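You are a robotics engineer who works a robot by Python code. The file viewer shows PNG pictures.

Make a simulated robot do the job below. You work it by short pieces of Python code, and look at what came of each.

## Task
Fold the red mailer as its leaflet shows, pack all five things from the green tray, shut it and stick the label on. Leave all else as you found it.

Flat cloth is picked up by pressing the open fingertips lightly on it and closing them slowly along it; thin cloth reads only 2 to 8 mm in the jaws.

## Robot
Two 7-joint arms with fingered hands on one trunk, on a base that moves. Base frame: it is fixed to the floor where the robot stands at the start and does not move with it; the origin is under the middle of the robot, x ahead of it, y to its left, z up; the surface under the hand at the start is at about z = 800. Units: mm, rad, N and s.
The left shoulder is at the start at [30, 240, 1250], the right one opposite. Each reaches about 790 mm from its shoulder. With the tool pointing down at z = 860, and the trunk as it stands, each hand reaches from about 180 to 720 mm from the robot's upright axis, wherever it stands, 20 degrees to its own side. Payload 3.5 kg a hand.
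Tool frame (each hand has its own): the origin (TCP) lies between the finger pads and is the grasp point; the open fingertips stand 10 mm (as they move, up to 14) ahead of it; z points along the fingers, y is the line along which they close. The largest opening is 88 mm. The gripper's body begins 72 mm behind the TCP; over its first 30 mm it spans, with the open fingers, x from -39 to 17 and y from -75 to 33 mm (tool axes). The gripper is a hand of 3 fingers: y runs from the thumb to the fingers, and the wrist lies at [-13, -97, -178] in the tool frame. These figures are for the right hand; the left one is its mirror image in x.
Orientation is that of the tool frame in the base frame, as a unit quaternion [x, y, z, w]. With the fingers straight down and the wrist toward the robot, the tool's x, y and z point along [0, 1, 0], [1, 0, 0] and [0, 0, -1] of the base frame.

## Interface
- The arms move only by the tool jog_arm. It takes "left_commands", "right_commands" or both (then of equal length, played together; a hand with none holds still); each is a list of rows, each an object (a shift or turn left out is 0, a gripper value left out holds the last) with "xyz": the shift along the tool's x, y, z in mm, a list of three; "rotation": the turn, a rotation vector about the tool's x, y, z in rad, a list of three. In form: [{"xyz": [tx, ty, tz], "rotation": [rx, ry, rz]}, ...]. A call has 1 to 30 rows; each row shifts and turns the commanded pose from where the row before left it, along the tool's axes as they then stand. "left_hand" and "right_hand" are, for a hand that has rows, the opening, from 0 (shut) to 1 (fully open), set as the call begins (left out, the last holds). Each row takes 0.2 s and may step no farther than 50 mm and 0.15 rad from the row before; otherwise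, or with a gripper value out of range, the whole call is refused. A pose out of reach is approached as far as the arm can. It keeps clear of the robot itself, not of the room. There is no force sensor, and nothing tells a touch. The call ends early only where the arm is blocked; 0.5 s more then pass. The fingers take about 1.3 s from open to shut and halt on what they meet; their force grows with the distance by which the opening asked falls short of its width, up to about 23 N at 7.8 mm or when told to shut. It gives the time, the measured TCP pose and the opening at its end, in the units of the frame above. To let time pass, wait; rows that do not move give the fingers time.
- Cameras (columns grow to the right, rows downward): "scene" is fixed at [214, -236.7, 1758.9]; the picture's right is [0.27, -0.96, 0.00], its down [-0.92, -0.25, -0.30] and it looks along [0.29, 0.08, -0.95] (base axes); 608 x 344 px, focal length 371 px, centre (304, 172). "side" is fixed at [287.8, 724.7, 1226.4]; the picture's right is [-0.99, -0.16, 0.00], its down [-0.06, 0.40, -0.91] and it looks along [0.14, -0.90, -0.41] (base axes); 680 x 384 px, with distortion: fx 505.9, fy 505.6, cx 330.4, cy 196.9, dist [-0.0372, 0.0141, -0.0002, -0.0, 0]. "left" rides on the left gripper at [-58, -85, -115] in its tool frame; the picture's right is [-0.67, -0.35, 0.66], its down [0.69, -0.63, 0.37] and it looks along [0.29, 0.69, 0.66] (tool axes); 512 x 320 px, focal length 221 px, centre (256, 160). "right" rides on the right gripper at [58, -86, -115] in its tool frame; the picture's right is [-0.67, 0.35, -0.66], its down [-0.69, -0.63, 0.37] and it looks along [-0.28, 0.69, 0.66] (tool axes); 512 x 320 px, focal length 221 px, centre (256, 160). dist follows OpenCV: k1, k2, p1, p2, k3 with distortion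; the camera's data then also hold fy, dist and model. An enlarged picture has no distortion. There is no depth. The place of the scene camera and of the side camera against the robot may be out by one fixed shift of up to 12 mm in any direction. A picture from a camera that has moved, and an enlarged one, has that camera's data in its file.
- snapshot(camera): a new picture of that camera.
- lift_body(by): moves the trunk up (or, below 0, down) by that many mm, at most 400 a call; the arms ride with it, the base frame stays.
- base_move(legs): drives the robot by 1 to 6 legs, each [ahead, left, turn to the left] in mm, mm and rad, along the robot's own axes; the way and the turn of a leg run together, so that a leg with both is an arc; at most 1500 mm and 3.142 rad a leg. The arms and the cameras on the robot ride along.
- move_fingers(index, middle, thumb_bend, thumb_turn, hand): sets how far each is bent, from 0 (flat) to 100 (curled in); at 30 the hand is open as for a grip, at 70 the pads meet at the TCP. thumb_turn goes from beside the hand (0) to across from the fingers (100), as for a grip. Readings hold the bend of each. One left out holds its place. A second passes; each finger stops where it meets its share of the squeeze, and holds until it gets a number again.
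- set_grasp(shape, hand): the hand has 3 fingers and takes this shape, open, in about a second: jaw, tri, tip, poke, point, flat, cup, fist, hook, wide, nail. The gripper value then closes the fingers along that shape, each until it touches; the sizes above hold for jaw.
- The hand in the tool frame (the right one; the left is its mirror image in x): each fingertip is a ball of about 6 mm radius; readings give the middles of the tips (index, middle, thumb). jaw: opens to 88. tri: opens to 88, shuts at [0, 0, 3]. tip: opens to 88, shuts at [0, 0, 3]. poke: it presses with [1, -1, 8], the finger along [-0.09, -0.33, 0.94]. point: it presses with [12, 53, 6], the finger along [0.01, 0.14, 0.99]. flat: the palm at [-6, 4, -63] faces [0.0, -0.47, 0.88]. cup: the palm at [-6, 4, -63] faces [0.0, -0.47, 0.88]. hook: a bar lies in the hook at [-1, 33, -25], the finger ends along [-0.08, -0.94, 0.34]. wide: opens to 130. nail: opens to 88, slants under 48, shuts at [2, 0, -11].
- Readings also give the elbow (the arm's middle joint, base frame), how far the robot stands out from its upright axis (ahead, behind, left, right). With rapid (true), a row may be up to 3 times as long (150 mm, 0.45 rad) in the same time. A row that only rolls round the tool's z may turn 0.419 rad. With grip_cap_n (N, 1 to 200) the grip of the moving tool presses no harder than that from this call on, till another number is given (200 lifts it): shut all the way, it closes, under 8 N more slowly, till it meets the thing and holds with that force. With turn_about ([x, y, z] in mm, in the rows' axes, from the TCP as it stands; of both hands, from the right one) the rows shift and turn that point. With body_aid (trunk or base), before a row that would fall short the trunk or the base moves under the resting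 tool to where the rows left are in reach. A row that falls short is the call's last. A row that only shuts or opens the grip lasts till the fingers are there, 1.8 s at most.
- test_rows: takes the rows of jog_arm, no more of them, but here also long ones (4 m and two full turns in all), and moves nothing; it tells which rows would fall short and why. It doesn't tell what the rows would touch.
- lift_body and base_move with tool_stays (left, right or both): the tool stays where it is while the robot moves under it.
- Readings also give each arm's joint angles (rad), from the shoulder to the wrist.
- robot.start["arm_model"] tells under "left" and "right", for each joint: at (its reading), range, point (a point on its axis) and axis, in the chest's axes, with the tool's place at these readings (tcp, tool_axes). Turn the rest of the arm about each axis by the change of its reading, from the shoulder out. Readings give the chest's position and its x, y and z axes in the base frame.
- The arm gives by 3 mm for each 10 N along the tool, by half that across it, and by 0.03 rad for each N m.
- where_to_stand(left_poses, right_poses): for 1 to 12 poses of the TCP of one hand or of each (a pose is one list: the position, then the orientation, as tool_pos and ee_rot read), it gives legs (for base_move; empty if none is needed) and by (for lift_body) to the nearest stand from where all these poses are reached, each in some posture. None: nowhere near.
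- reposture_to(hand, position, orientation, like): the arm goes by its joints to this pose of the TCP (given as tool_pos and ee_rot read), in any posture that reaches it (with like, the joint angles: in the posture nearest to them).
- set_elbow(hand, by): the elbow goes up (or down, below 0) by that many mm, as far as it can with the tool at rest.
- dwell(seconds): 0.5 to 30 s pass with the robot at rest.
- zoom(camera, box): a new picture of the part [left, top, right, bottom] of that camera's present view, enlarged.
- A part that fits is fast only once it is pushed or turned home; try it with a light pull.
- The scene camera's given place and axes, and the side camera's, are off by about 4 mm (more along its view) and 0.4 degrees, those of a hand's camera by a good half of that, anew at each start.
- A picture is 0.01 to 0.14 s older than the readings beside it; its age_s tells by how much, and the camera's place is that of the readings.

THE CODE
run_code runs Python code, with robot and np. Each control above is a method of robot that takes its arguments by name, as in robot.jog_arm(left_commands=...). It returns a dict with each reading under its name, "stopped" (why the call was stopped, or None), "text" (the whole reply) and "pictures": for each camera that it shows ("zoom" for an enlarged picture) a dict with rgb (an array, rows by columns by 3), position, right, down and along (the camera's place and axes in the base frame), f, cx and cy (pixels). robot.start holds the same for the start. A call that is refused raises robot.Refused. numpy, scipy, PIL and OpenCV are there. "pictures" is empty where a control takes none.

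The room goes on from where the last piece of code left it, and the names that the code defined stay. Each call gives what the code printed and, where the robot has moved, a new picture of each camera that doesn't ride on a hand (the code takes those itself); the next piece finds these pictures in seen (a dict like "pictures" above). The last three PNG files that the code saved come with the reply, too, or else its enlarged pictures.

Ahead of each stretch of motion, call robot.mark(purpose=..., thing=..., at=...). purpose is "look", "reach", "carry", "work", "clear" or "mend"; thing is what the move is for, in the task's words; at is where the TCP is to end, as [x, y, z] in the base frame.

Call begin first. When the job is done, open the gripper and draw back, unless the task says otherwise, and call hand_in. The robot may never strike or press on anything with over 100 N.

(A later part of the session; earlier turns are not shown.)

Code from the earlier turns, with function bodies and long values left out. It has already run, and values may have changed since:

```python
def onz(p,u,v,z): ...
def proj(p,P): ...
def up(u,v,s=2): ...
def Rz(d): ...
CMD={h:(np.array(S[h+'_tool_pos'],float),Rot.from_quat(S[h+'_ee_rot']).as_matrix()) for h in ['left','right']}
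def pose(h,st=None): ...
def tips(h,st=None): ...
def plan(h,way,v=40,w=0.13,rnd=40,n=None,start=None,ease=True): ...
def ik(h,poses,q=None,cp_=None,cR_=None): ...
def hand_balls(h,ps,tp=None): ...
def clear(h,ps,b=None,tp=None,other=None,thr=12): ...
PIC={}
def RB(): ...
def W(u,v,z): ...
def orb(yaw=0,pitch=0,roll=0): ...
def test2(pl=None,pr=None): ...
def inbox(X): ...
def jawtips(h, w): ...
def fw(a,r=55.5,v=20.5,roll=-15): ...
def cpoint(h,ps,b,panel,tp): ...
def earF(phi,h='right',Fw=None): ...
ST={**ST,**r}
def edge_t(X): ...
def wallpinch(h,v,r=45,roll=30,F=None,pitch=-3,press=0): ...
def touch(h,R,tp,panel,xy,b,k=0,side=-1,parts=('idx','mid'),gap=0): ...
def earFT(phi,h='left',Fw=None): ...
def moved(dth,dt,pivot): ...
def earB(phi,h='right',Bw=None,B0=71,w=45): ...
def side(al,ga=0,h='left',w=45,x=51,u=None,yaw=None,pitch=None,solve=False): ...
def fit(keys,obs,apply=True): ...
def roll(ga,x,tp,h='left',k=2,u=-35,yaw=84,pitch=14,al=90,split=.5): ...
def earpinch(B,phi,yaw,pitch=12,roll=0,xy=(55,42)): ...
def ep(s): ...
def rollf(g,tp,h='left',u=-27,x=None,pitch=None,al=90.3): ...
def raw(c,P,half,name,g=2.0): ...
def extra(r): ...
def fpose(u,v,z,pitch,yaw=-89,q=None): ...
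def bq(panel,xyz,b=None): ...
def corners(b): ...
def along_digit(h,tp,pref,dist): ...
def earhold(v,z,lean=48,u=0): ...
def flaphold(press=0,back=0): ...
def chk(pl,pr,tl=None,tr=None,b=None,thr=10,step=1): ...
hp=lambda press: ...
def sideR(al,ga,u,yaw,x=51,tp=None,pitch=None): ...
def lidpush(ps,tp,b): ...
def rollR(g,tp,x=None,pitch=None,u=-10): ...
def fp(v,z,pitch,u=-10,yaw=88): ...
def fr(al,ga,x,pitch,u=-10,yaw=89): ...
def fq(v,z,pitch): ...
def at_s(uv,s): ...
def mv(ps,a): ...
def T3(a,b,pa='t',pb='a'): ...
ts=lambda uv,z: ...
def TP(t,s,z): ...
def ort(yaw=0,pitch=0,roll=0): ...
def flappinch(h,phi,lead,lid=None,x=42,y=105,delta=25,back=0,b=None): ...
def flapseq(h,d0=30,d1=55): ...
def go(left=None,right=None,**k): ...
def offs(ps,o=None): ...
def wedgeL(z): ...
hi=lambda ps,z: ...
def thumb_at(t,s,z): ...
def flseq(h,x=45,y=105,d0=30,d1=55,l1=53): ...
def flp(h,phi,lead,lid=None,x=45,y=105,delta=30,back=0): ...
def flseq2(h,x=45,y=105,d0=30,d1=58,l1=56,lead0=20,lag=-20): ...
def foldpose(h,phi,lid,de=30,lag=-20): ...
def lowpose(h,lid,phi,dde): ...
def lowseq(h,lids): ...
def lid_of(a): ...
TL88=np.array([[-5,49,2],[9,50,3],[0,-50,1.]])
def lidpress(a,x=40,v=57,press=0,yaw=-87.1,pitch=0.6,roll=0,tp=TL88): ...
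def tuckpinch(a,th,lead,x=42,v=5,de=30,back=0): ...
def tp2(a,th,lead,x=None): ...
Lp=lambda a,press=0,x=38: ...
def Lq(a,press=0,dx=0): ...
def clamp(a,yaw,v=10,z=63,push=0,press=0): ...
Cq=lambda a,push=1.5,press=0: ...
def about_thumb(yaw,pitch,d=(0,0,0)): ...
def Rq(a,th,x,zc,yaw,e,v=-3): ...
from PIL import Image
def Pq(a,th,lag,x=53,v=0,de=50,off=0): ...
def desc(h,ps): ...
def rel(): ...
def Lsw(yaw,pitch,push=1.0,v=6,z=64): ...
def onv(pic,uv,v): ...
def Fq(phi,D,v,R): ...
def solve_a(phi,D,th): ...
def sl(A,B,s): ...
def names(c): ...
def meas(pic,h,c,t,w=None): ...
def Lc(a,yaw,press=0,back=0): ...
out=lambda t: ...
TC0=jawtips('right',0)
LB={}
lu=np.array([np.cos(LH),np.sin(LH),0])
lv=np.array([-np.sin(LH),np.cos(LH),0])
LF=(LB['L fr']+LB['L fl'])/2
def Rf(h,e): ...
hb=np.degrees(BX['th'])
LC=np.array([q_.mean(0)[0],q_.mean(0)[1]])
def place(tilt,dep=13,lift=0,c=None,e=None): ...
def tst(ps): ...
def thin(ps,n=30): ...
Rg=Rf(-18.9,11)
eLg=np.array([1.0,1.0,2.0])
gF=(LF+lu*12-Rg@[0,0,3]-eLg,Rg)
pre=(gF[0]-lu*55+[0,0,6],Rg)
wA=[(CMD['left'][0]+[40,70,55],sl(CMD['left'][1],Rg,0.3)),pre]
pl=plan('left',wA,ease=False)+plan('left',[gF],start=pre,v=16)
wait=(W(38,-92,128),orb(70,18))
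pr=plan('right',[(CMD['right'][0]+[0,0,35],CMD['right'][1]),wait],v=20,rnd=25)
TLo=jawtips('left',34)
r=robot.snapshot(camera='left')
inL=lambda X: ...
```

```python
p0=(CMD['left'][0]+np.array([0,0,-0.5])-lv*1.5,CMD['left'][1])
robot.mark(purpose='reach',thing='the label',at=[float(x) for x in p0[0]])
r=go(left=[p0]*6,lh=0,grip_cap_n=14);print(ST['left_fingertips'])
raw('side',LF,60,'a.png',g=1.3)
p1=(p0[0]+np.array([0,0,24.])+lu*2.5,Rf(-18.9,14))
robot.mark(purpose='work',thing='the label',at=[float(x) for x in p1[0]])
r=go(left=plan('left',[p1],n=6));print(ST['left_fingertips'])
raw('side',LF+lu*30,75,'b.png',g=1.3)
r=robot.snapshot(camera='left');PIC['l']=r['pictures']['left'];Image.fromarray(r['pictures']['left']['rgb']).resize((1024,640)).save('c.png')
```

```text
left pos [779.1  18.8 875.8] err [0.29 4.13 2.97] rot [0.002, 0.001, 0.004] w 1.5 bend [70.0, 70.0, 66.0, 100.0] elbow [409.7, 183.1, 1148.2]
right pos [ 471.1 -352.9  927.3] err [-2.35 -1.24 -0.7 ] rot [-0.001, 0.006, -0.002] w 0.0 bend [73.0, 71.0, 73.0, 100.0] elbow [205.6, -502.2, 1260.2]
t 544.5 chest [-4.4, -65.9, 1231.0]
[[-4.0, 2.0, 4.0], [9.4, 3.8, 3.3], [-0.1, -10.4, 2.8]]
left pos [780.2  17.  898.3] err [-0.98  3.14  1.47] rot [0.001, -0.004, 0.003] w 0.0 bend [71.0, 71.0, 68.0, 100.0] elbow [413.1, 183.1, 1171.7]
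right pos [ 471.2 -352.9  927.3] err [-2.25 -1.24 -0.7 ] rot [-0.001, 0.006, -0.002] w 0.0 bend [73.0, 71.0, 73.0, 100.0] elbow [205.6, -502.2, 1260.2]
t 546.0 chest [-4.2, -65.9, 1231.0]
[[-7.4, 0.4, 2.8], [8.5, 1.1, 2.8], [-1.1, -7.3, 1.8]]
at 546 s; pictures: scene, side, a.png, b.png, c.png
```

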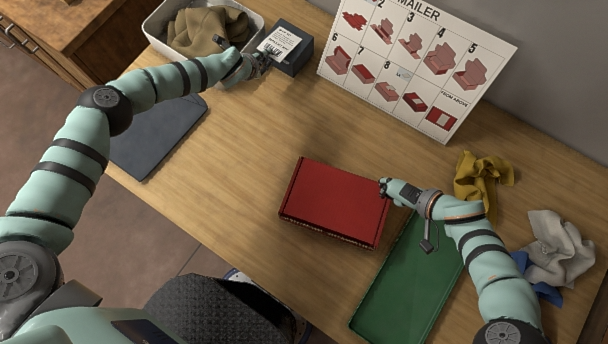

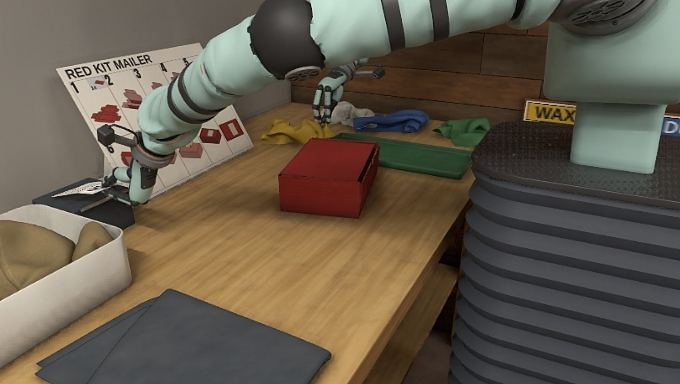

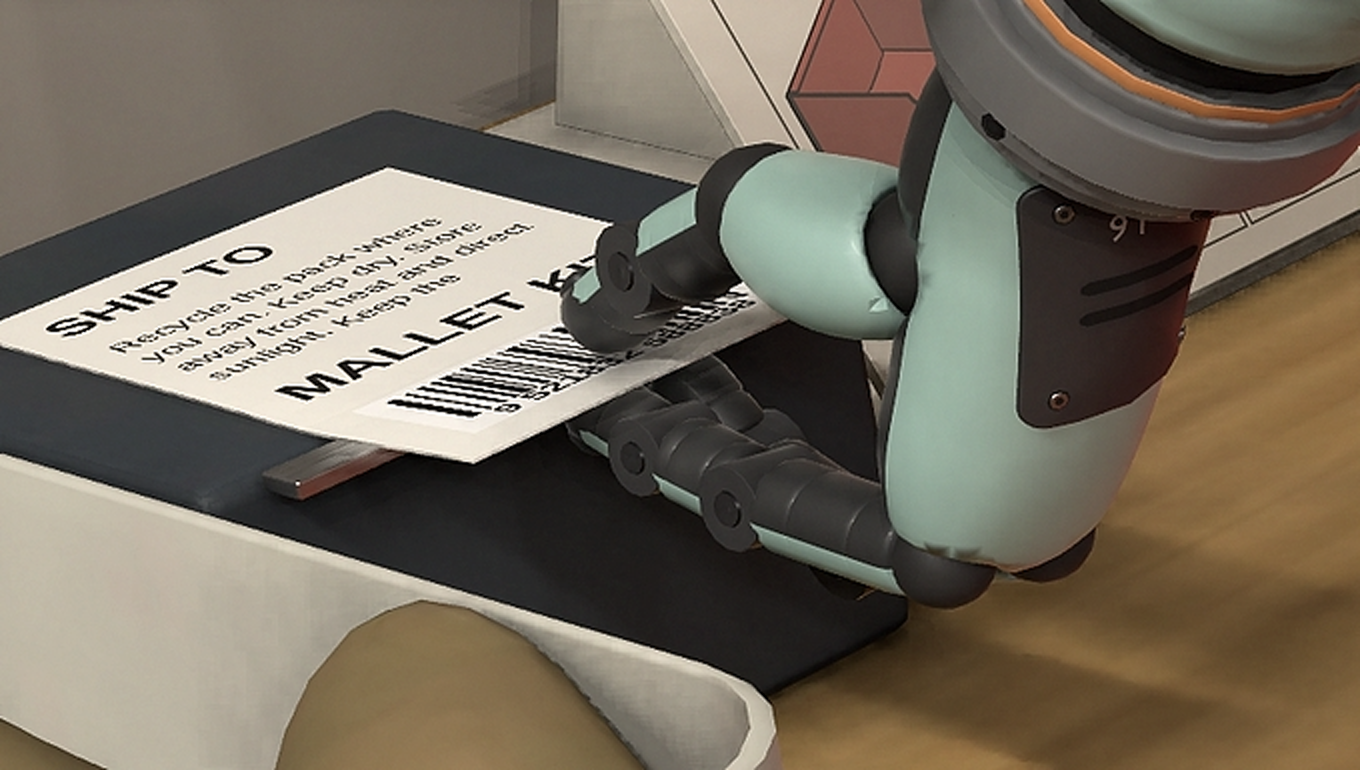

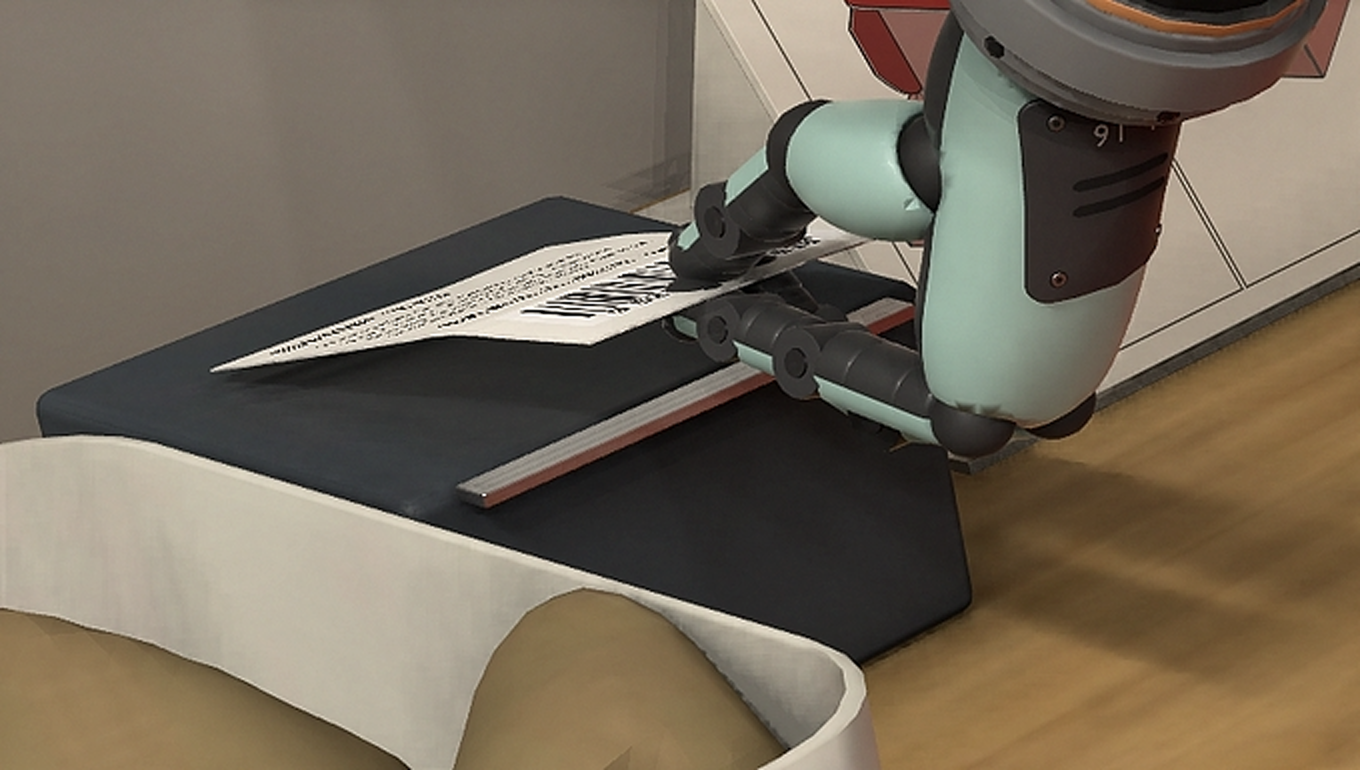

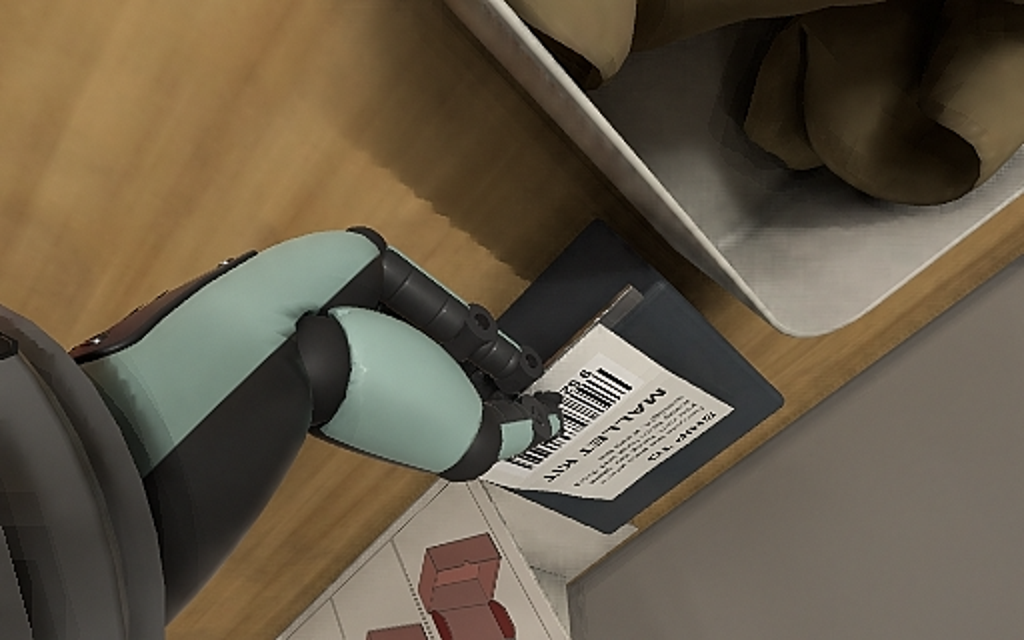

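```python
p2=(CMD['left'][0]+np.array([0,0,42.])-lu*4,Rf(-18.9,14));p3=(p2[0]+np.array([0,0,18.])-lu*38-lv*14,Rf(-17.5,13))
robot.mark(purpose='carry',thing='the label',at=[float(x) for x in place(21)[0]])
r=go(left=plan('left',[p2,p3],v=17,rnd=25));print(ST['left_fingertips'],ST['left_joint angles'])
P_=pose('left')[0]+lu*35+[0,0,-15]
raw('side',P_,70,'a.png',g=1.3);raw('scene',P_,70,'b.png',g=1.0)
r=robot.snapshot(camera='left');PIC['l']=r['pictures']['left'];Image.fromarray(r['pictures']['left']['rgb']).resize((1024,640)).save('c.png')
```

```text
left pos [737.1  16.7 959.5] err [0.19 2.48 2.67] rot [0.0, 0.001, -0.007] w 0.0 bend [71.0, 71.0, 68.0, 100.0] elbow [405.4, 241.2, 1223.7]
right pos [ 471.1 -352.8  927.4] err [-2.35 -1.14 -0.6 ] rot [-0.001, 0.006, -0.002] w 0.0 bend [73.0, 71.0, 73.0, 100.0] elbow [205.6, -502.2, 1260.2]
t 548.2 chest [-4.5, -65.7, 1231.0]
[[-6.1, -0.1, 3.5], [8.5, 1.1, 2.8], [-1.1, -7.3, 1.8]] [1.335, 1.004, -1.621, 1.353, -2.365, 0.721, 0.897]
at 548 s; pictures: scene, side, a.png, b.png, c.png
```

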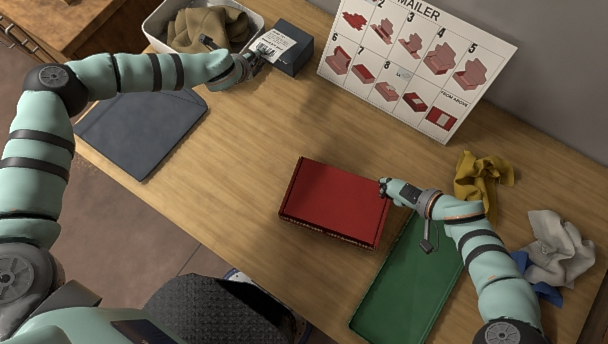

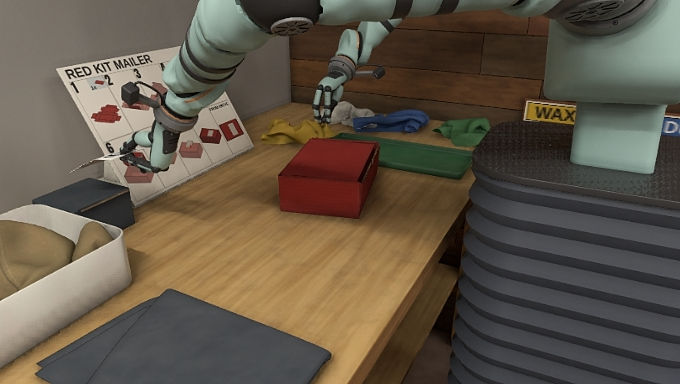

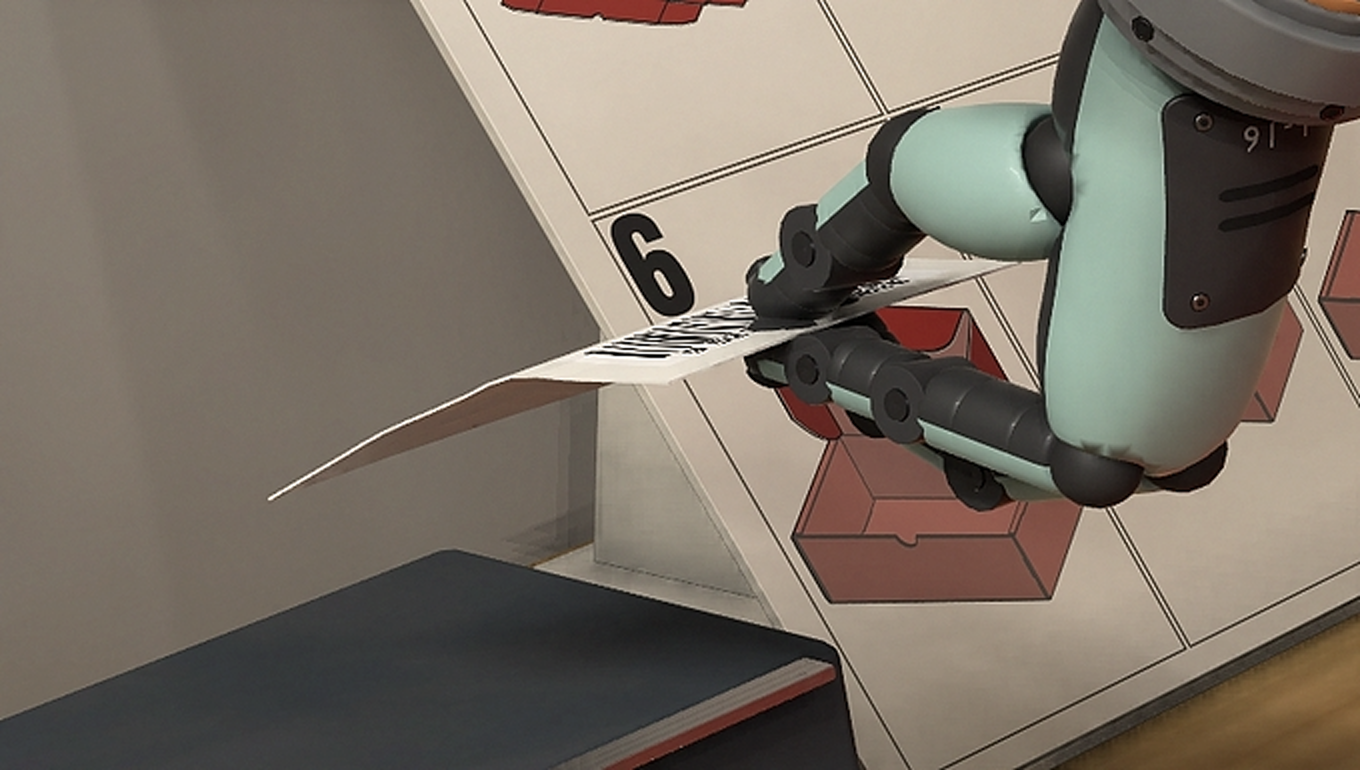

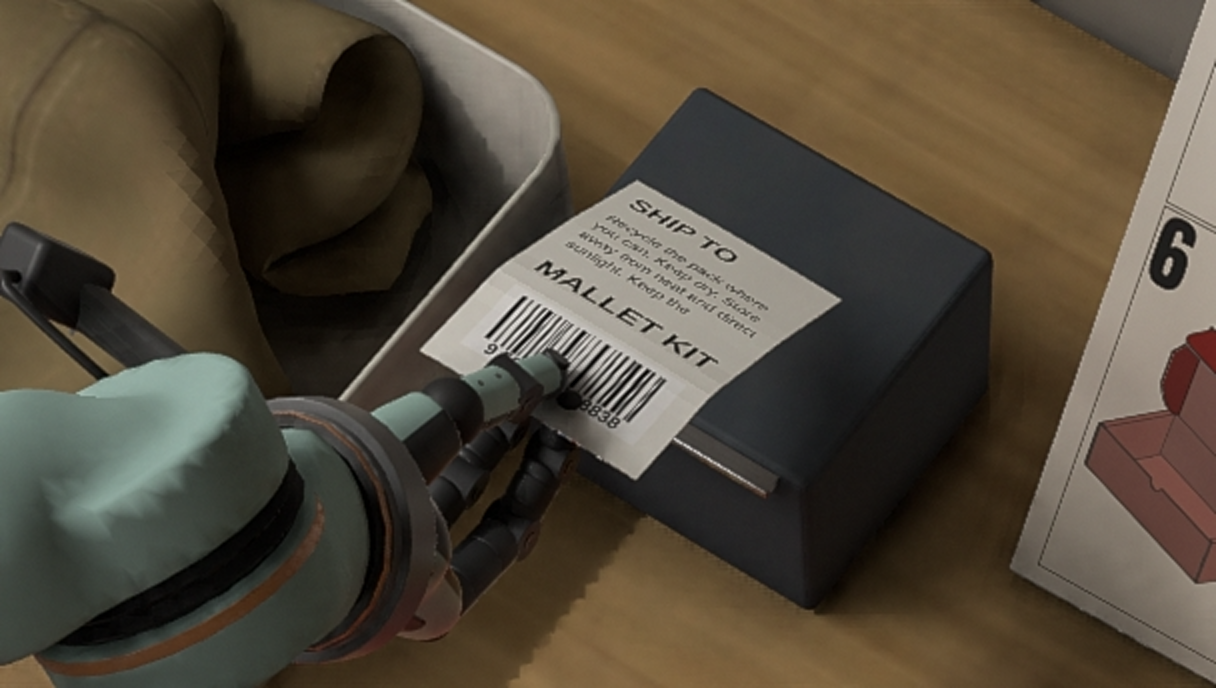

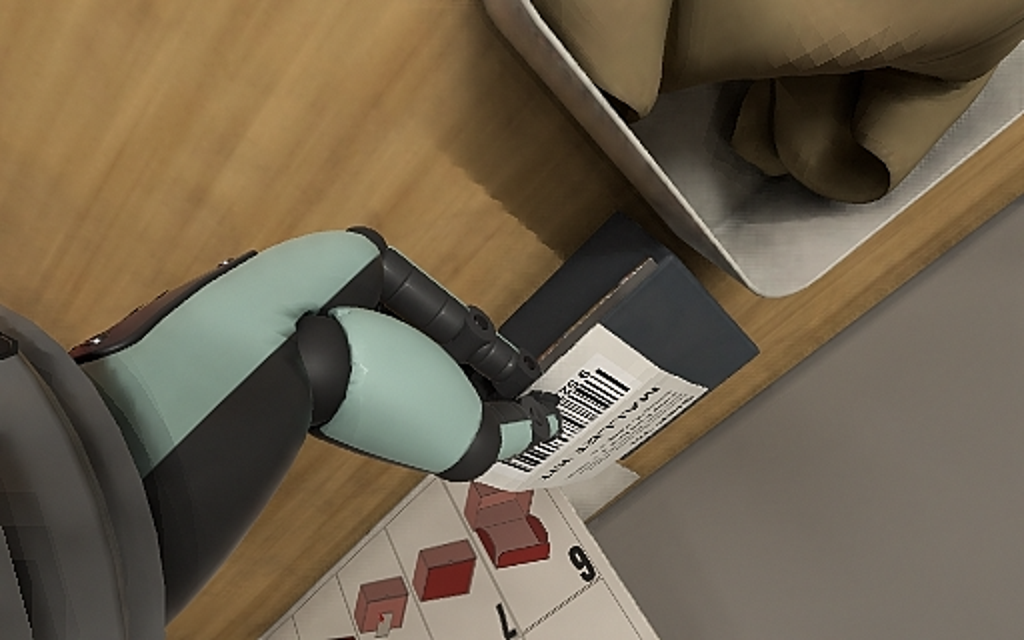

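```python
Pt,Rt=pose('left');LS={}
for k,(a_,b_) in {'fl':((667,383),(420,351)),'j1':((500,378),(498,268)),'j2':((382,433),(570,218)),'bl':((268,499),(636,180)),'fr':((1025,262),(635,480))}.items():
    X,e_=T3(b_,a_,'b','a');LS[k]=X;print(k,np.round(X,1),e_,'tool',np.round(Rt.T@(X-Pt),1))
ax=(LS['fr']-LS['fl']);print('width',np.linalg.norm(ax),'heading',np.degrees(np.arctan2(ax[1],ax[0]))+90,'roll',np.degrees(np.arcsin(ax[2]/np.linalg.norm(ax))))
for i,j in(('fl','j1'),('j1','j2'),('j2','bl'),('fl','bl')):
    d=LS[j]-LS[i];print(i,j,np.round(np.linalg.norm(d),1),'el',np.round(np.degrees(np.arcsin(d[2]/np.linalg.norm(d))),1),'hd',np.round(np.degrees(np.arctan2(d[1],d[0])),1))
Xbr=onz(PIC['b'],*up(842,299),LS['bl'][2]+ax[2]);print(Xbr,Xbr-LS['bl'],ax)
```

```text
fl [741.7  54.6 964.7] [0.2, 0.2] tool [-37.5  -3.4  -8.2]
j1 [778.9  43.4 959.5] [0.5, 0.5] tool [-38.2  -7.1  30.7]
j2 [811.2  32.7 944.5] [0.3, 0.3] tool [-38.   -0.3  67.3]
bl [842.8  22.9 927. ] [0.2, 0.2] tool [-38.4   9.4 103.5]
fr [717.7 -17.8 962.8] [0.2, 0.2] tool [38.8 -1.4 -8.4]
width 76.30070911613716 heading -18.384396321175615 roll -1.417012016141567
fl j1 39.1 el -7.7 hd -16.8
j1 j2 37.2 el -23.7 hd -18.4
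j2 bl 37.5 el -27.9 hd -17.1
fl bl 112.4 el -19.6 hd -17.4
[819.62 -49.87 925.07] [-23.21 -72.8   -1.89] [-24.06 -72.38  -1.89]
at 548 s; pictures: none, as the robot has not moved
```

```python
J1=np.array([0.3,-6.1,30.7]);ZL=75.5;eL4=np.array([0.5,2.0,2.0])
def LJ(back,h,e=23,dv=0,dy=0,du=0):
    R=Rf(hb+dy,e)@Rz(0.0);return (W(LC[0]+57.1-back+du,LC[1]+dv,ZL+h)-R@J1-eL4,R)
hov=LJ(62.3,43.5+16)
mid=(hov[0]+RB()@np.array([25,70,22.]),sl(CMD['left'][1],hov[1],0.8))
pl=plan('left',[mid,hov],v=34,rnd=50)
print(len(pl));chk(pl,None,tl=jawtips('left',0),tr=TC0,thr=30);print(test2(pl,None))
print('final',clear('left',offs(LJ(68.2,23),eL4),None,jawtips('left',0),thr=25),'| open',clear('left',offs(LJ(68.2,23),eL4),None,jawtips('left',14),thr=25))
robot.mark(purpose='carry',thing='the label',at=[float(x) for x in LJ(68.2,23)[0]])
r=go(left=pl);print(ST['left_fingertips'],ST['left_joint angles'])
raw('side',W(0,0,100),85,'a.png',g=1.5);raw('scene',W(0,0,90),130,'b.png',g=1.3)
r=robot.snapshot(camera='left');PIC['l']=r['pictures']['left'];Image.fromarray(r['pictures']['left']['rgb']).resize((1024,640)).save('c.png')
```

```text
15
every row is in reach
final F:mid1 5.7; lid:mid2 7.0; tuck:mid1 8.1 | open F:mid1 1.8; lid:mid2 2.5; tuck:mid2 4.0
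left pos [ 404.2 -272.9  941.5] err [-0.05  3.14  2.12] rot [0.004, 0.003, -0.007] w 0.0 bend [71.0, 71.0, 68.0, 100.0] elbow [367.3, -32.8, 1229.4]
right pos [ 471.9 -354.7  927.1] err [-1.55 -3.04 -0.9 ] rot [0.001, 0.005, -0.002] w 0.0 bend [73.0, 71.0, 73.0, 100.0] elbow [205.6, -502.2, 1260.2]
t 552.3 chest [-6.1, -68.7, 1229.5]
[[-6.1, -0.1, 3.5], [8.5, 1.1, 2.8], [-1.1, -7.3, 1.8]] [1.674, 0.117, -1.73, 1.529, -2.545, 1.632, 1.655]
at 552 s; pictures: scene, side, a.png, b.png, c.png
```

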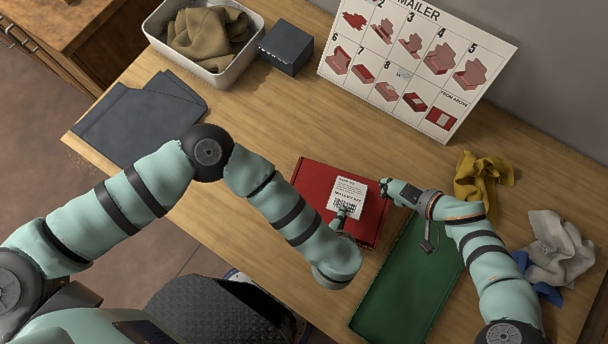

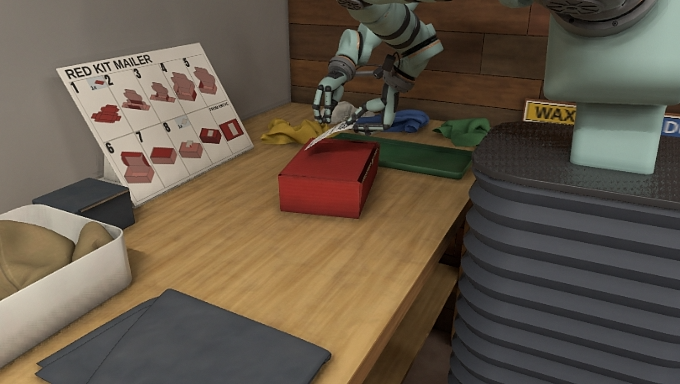

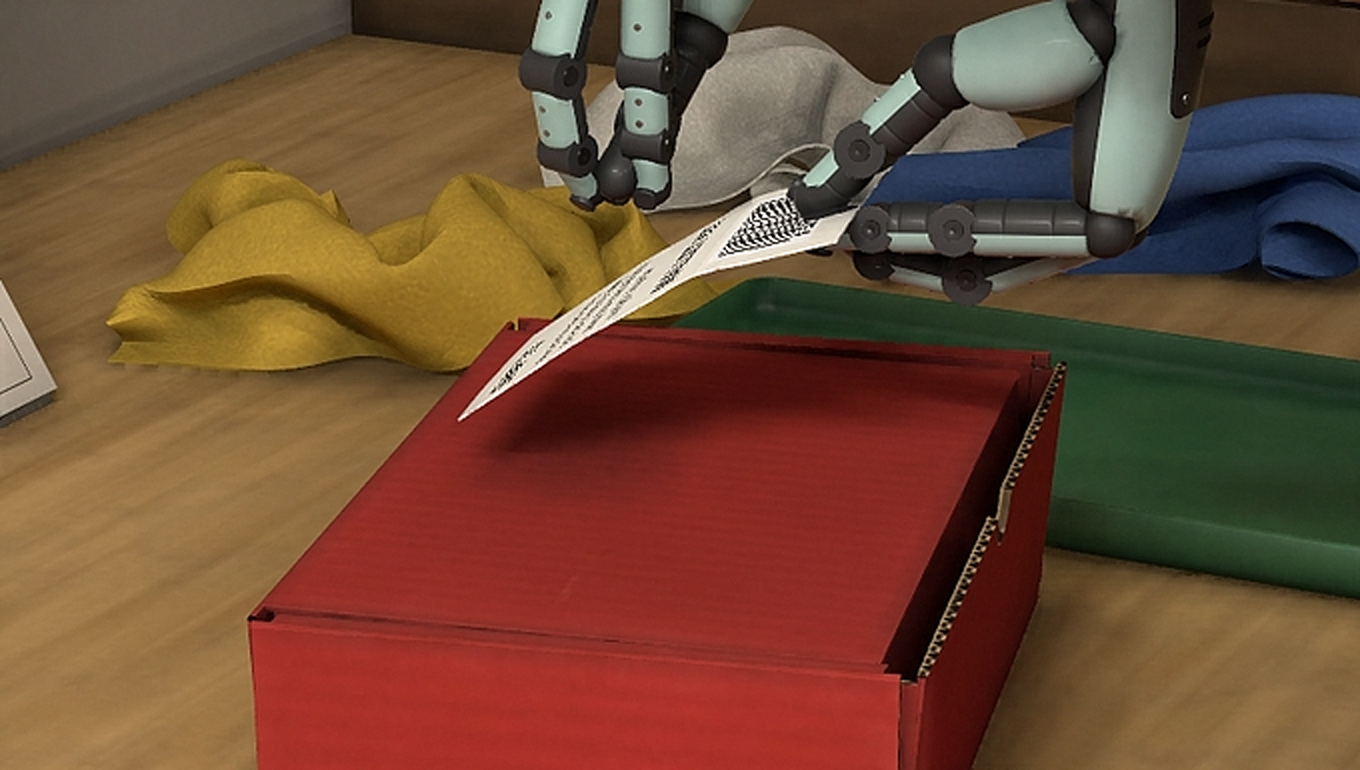

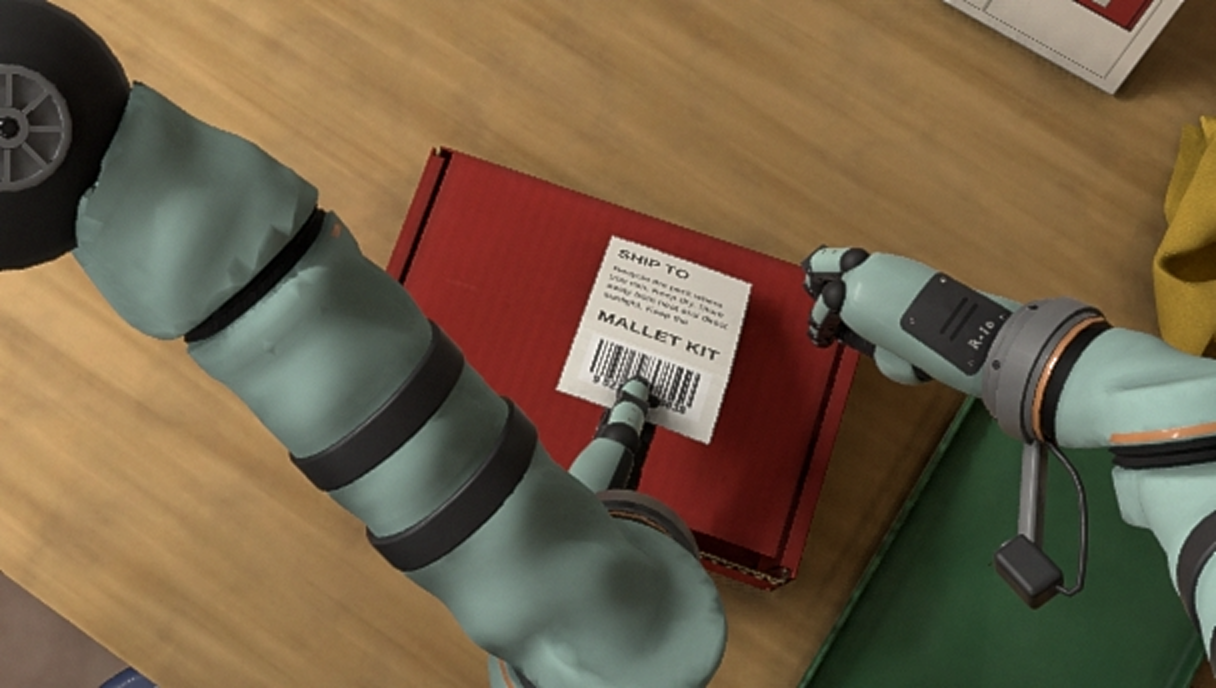

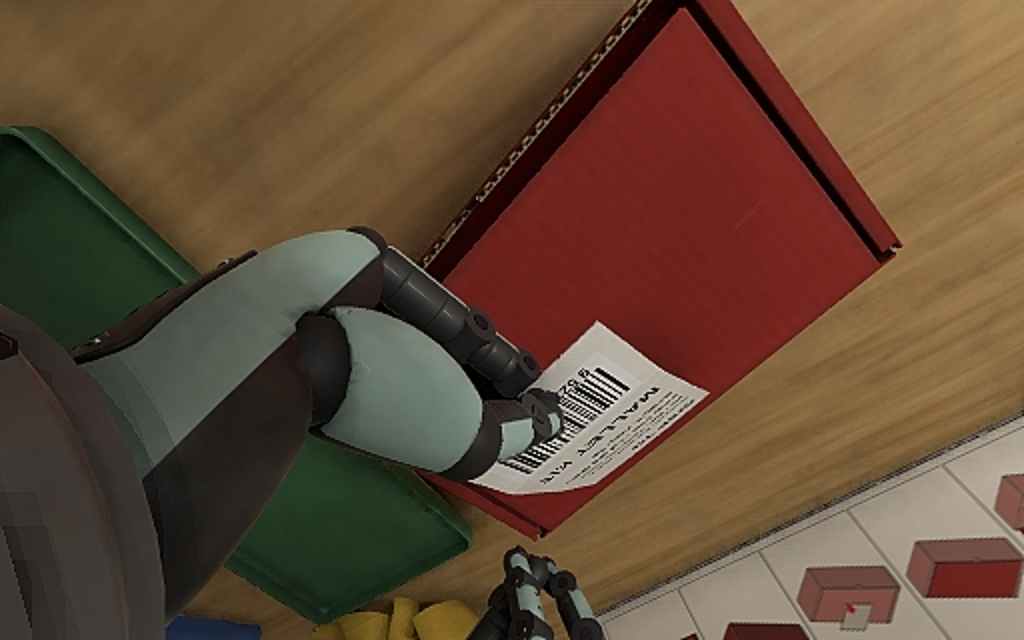

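```python
Pt,Rt=pose('left')
for k,(a_,b_) in {'fl':((838,243),(556,389)),'j1':((697,274),(576,327)),'bl':((458,421),(612,236)),'lid bl':((268,607),(452,151)),'box bl':((248,620),(433,148))}.items():
    X,e_=T3(b_,a_,'b','a');LS[k]=X;print(k,np.round(inbox(X),1),e_,'tool',np.round(Rt.T@(X-Pt),1))
for k,uv,z in(('br',(751,284),LS['bl'][2]),('fr',(709,444),LS['fl'][2]-1),('lid fr',(778,557),874.5)): print(k,np.round(inbox(onz(PIC['b'],*up(*uv),z)),1))
print('knuckle',np.round(onv('a',(966,303),-33),1),'DIP',np.round(onv('a',(872,281),-31),1),'MCP',np.round(onv('a',(1110,258),-12),1),'lid front l',np.round(onv('a',(884,664),112.5),1),'wall',np.round(onv('a',(921,679),120.3),1),'tcp',np.round(inbox(Pt),1))
X,r_,N_=hand_balls('left',(Pt,Rt));i=np.argmin(X[:,2]-r_);print(N_[i],inbox(X[i]),r_[i])
for k,uv in(('lid fl',(683,8)),('lid bl',(880,262))): print(k,np.round(inbox(onz(PIC['l'],*up(*uv),875.5)),1))
print([np.round(inbox(t),1) for t in tips('right')], ST['right_fingertips'])
```

```text
fl [-42.9  18.2 146.2] [0.3, 0.3] tool [-36.4  -1.6  -7.8]
j1 [ -7.7  19.  136.1] [0.1, 0.1] tool [-37.4  -6.2  28.5]
bl [56.3 17.2 92.2] [0.3, 0.3] tool [-36.    9.  104.6]
lid bl [ 77.8 113.9  76. ] [0.9, 0.9] tool [-132.8   16.1  130.2]
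box bl [ 77.7 124.5  76.2] [0.8, 0.8] tool [-143.4   16.   130. ]
br [ 55.8 -58.9  92.2]
fr [-43.3 -58.6 145.2]
lid fr [ -71.3 -113.9   74.5]
knuckle [-68.1 -33.  117. ] DIP [-43.4 -31.  121.9] MCP [-107.4  -12.   137.7] lid front l [-72.7 112.5  73.6] wall [-82.8 120.3  73.8] tcp [-36.6 -18.3 141.5]
mid1 [-71.98 -30.56 128.52] 8.0
lid fl [-74.6 114.1  75.5]
lid bl [ 74.2 115.8  75.5]
[array([ 30.2, -98.1, 123.9]), array([ 47.9, -96.7, 125. ]), array([ 38.8, -94.3, 127.8])] [[5.0, -5.7, 1.5], [-11.1, 1.7, 2.7], [-1.7, 1.7, -0.2]]
at 552 s; pictures: none, as the robot has not moved
```

```python
Pc,Rc_=CMD['left'];J1c=Rc_.T@(W(-7.7,-20.3,136.1)-Pc)   # joint of the first strip, in the commanded frame
def LJ(back,h,e): 
    R=Rf(hb,e);return (W(57.0-back,-19.6,75.8+h)-R@J1c,R)
tch=LJ(64,43.9,23);l2=LJ(69.5,30,26);l3=LJ(67.5,24,27)
pl=plan('left',[tch],n=3,ease=False)+plan('left',[l2],start=tch,n=4,ease=False)+plan('left',[l3],start=l2,n=2,ease=False)
eR4=np.array([-1.5,-2.5,-0.8]);Rp=orb(70,18)
RP_=lambda u,v,z:(W(u,v,z)-eR4,Rp)
pr=plan('right',[RP_(41,-24,110)],n=8,ease=True)+plan('right',[RP_(41,-20,90)],start=RP_(41,-24,110),n=3,ease=False)+plan('right',[RP_(41,-20,81.5)],start=RP_(41,-20,90),n=3,ease=False)
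pr+=[pr[-1]]
chk(pl,pr,tl=np.array(ST['left_fingertips']),tr=np.array(ST['right_fingertips']),thr=20,step=2)
robot.mark(purpose='carry',thing='the label',at=[float(x) for x in l3[0]])
r=go(left=pl,right=pr);print([np.round(inbox(t),1) for t in tips('right')], ST['right_fingertips'])
raw('side',W(0,0,90),70,'a.png',g=1.5);raw('scene',W(0,0,90),130,'b.png',g=1.3)
r=robot.snapshot(camera='left');PIC['l']=r['pictures']['left'];Image.fromarray(r['pictures']['left']['rgb']).resize((1024,640)).save('c.png')
```

```text
6 L F:mid1 17.2; lid:mid1 17.6; tuck:mid1 18.8 | R 
8 L F:mid1 12.8; lid:mid1 12.4; tuck:mid1 13.7 | R lid:idx3 19.2
10 L F:mid1 12.8; lid:mid1 12.4; tuck:mid1 13.7 | R lid:idx3 5.9
12 L F:mid1 12.8; lid:mid1 12.4; tuck:mid1 13.7 | R B:mid3 18.7; lid:idx3 0.2
14 L F:mid1 12.8; lid:mid1 12.4; tuck:mid1 13.7 | R B:mid3 17.8; lid:idx3 -2.6
left pos [ 401.3 -272.   906.1] err [-0.51  3.16  1.03] rot [0.006, -0.004, -0.002] w 0.0 bend [71.0, 71.0, 68.0, 100.0] elbow [365.1, -31.1, 1200.2]
right pos [ 481.7 -280.   884. ] err [-1.28 -2.45  1.7 ] rot [0.004, -0.001, -0.003] w 0.0 bend [73.0, 71.0, 73.0, 100.0] elbow [229.9, -469.6, 1222.7]
t 555.7 chest [-6.5, -68.5, 1229.6]
[array([ 34.8, -22.8,  80.8]), array([ 51. , -20. ,  81.5]), array([ 43.3, -19.1,  84.7])] [[5.0, -5.7, 1.5], [-9.2, 2.4, 3.4], [-1.7, 1.7, -0.2]]
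at 556 s; pictures: scene, side, a.png, b.png, c.png
```

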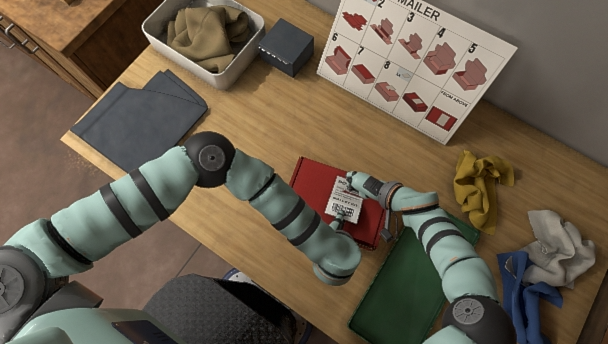

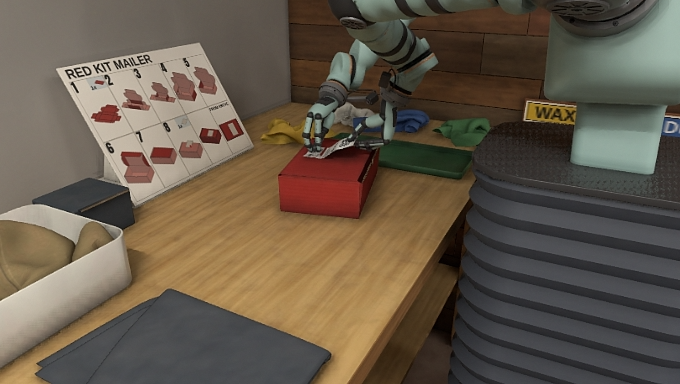

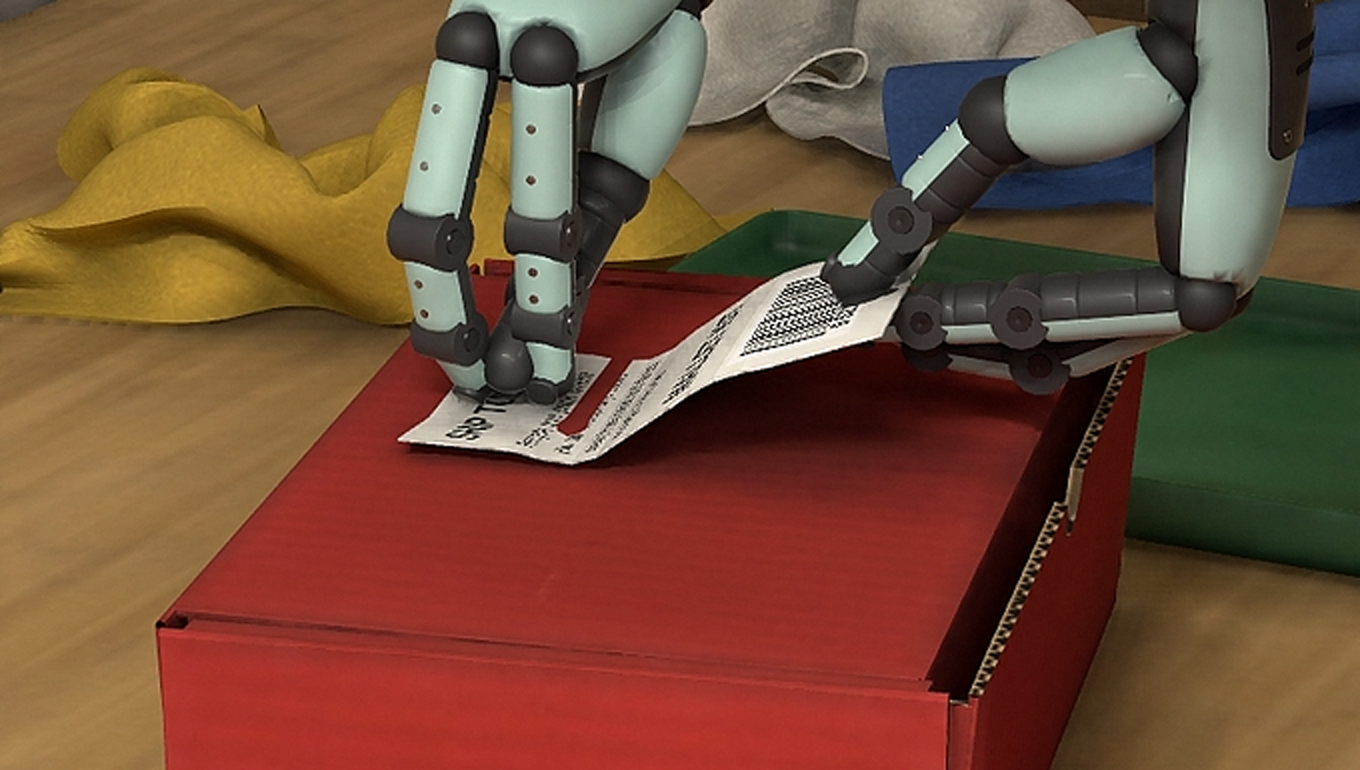

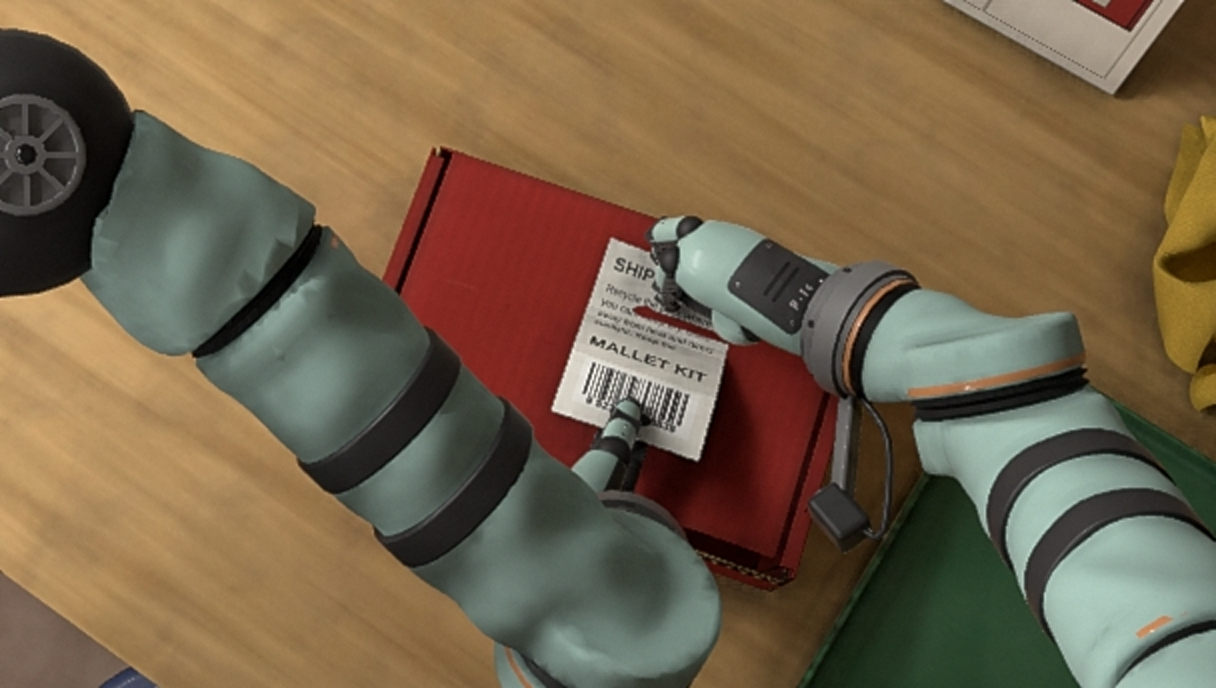

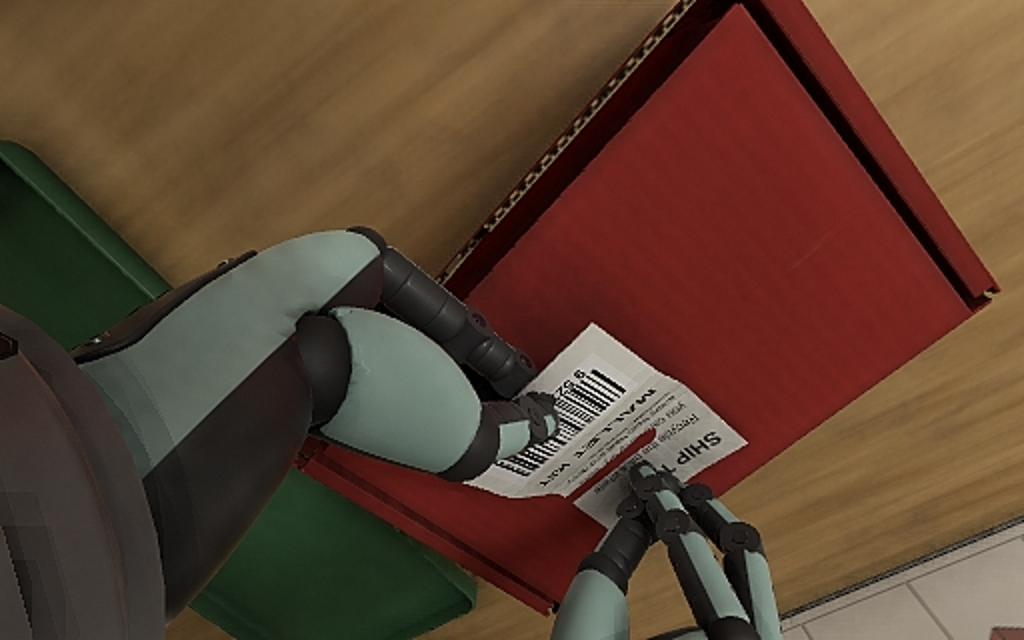

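```python
Pc,Rc_=CMD['left'];ub=RB()[:,0];vb=RB()[:,1]
pl=[(Pc+np.array([0,0,z]),Rc_) for z in(0,1,2.5,4)]+plan('left',[(Pc-ub*52+np.array([0,0,8]),Rc_)],start=(Pc+np.array([0,0,4]),Rc_),v=13)
chk(pl,None,tl=jawtips('left',12),tr=np.array(ST['right_fingertips']),thr=10)
robot.mark(purpose='clear',thing='the label',at=[float(x) for x in pl[-1][0]])
r=go(left=pl,lh=12/88)
raw('side',W(0,0,90),70,'a.png',g=1.5);raw('scene',W(0,0,90),130,'b.png',g=1.3)
r=robot.snapshot(camera='left');PIC['l']=r['pictures']['left'];Image.fromarray(r['pictures']['left']['rgb']).resize((1024,640)).save('c.png')
```

```text
0 L F:mid1 5.2; lid:mid2 4.5; tuck:mid2 7.0 | R 
1 L F:mid1 6.2; lid:mid2 5.5; tuck:mid2 8.0 | R 
2 L F:mid1 7.7; lid:mid2 7.0; tuck:mid2 9.5 | R 
3 L F:mid1 9.2; lid:mid2 8.5 | R 
4 L F:mid1 10.0; lid:mid2 9.1 | R 
left pos [ 349.3 -268.9  913.8] err [-0.63  2.63  0.73] rot [0.004, -0.001, 0.001] w 10.8 bend [65.0, 64.0, 65.0, 100.0] elbow [360.0, -48.5, 1208.8]
right pos [ 481.7 -280.   884. ] err [-1.28 -2.45  1.7 ] rot [-0.002, -0.0, -0.003] w 0.0 bend [73.0, 71.0, 73.0, 100.0] elbow [229.9, -469.6, 1222.7]
t 559.0 chest [-6.1, -66.3, 1227.6]
at 559 s; pictures: scene, side, a.png, b.png, c.png
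```

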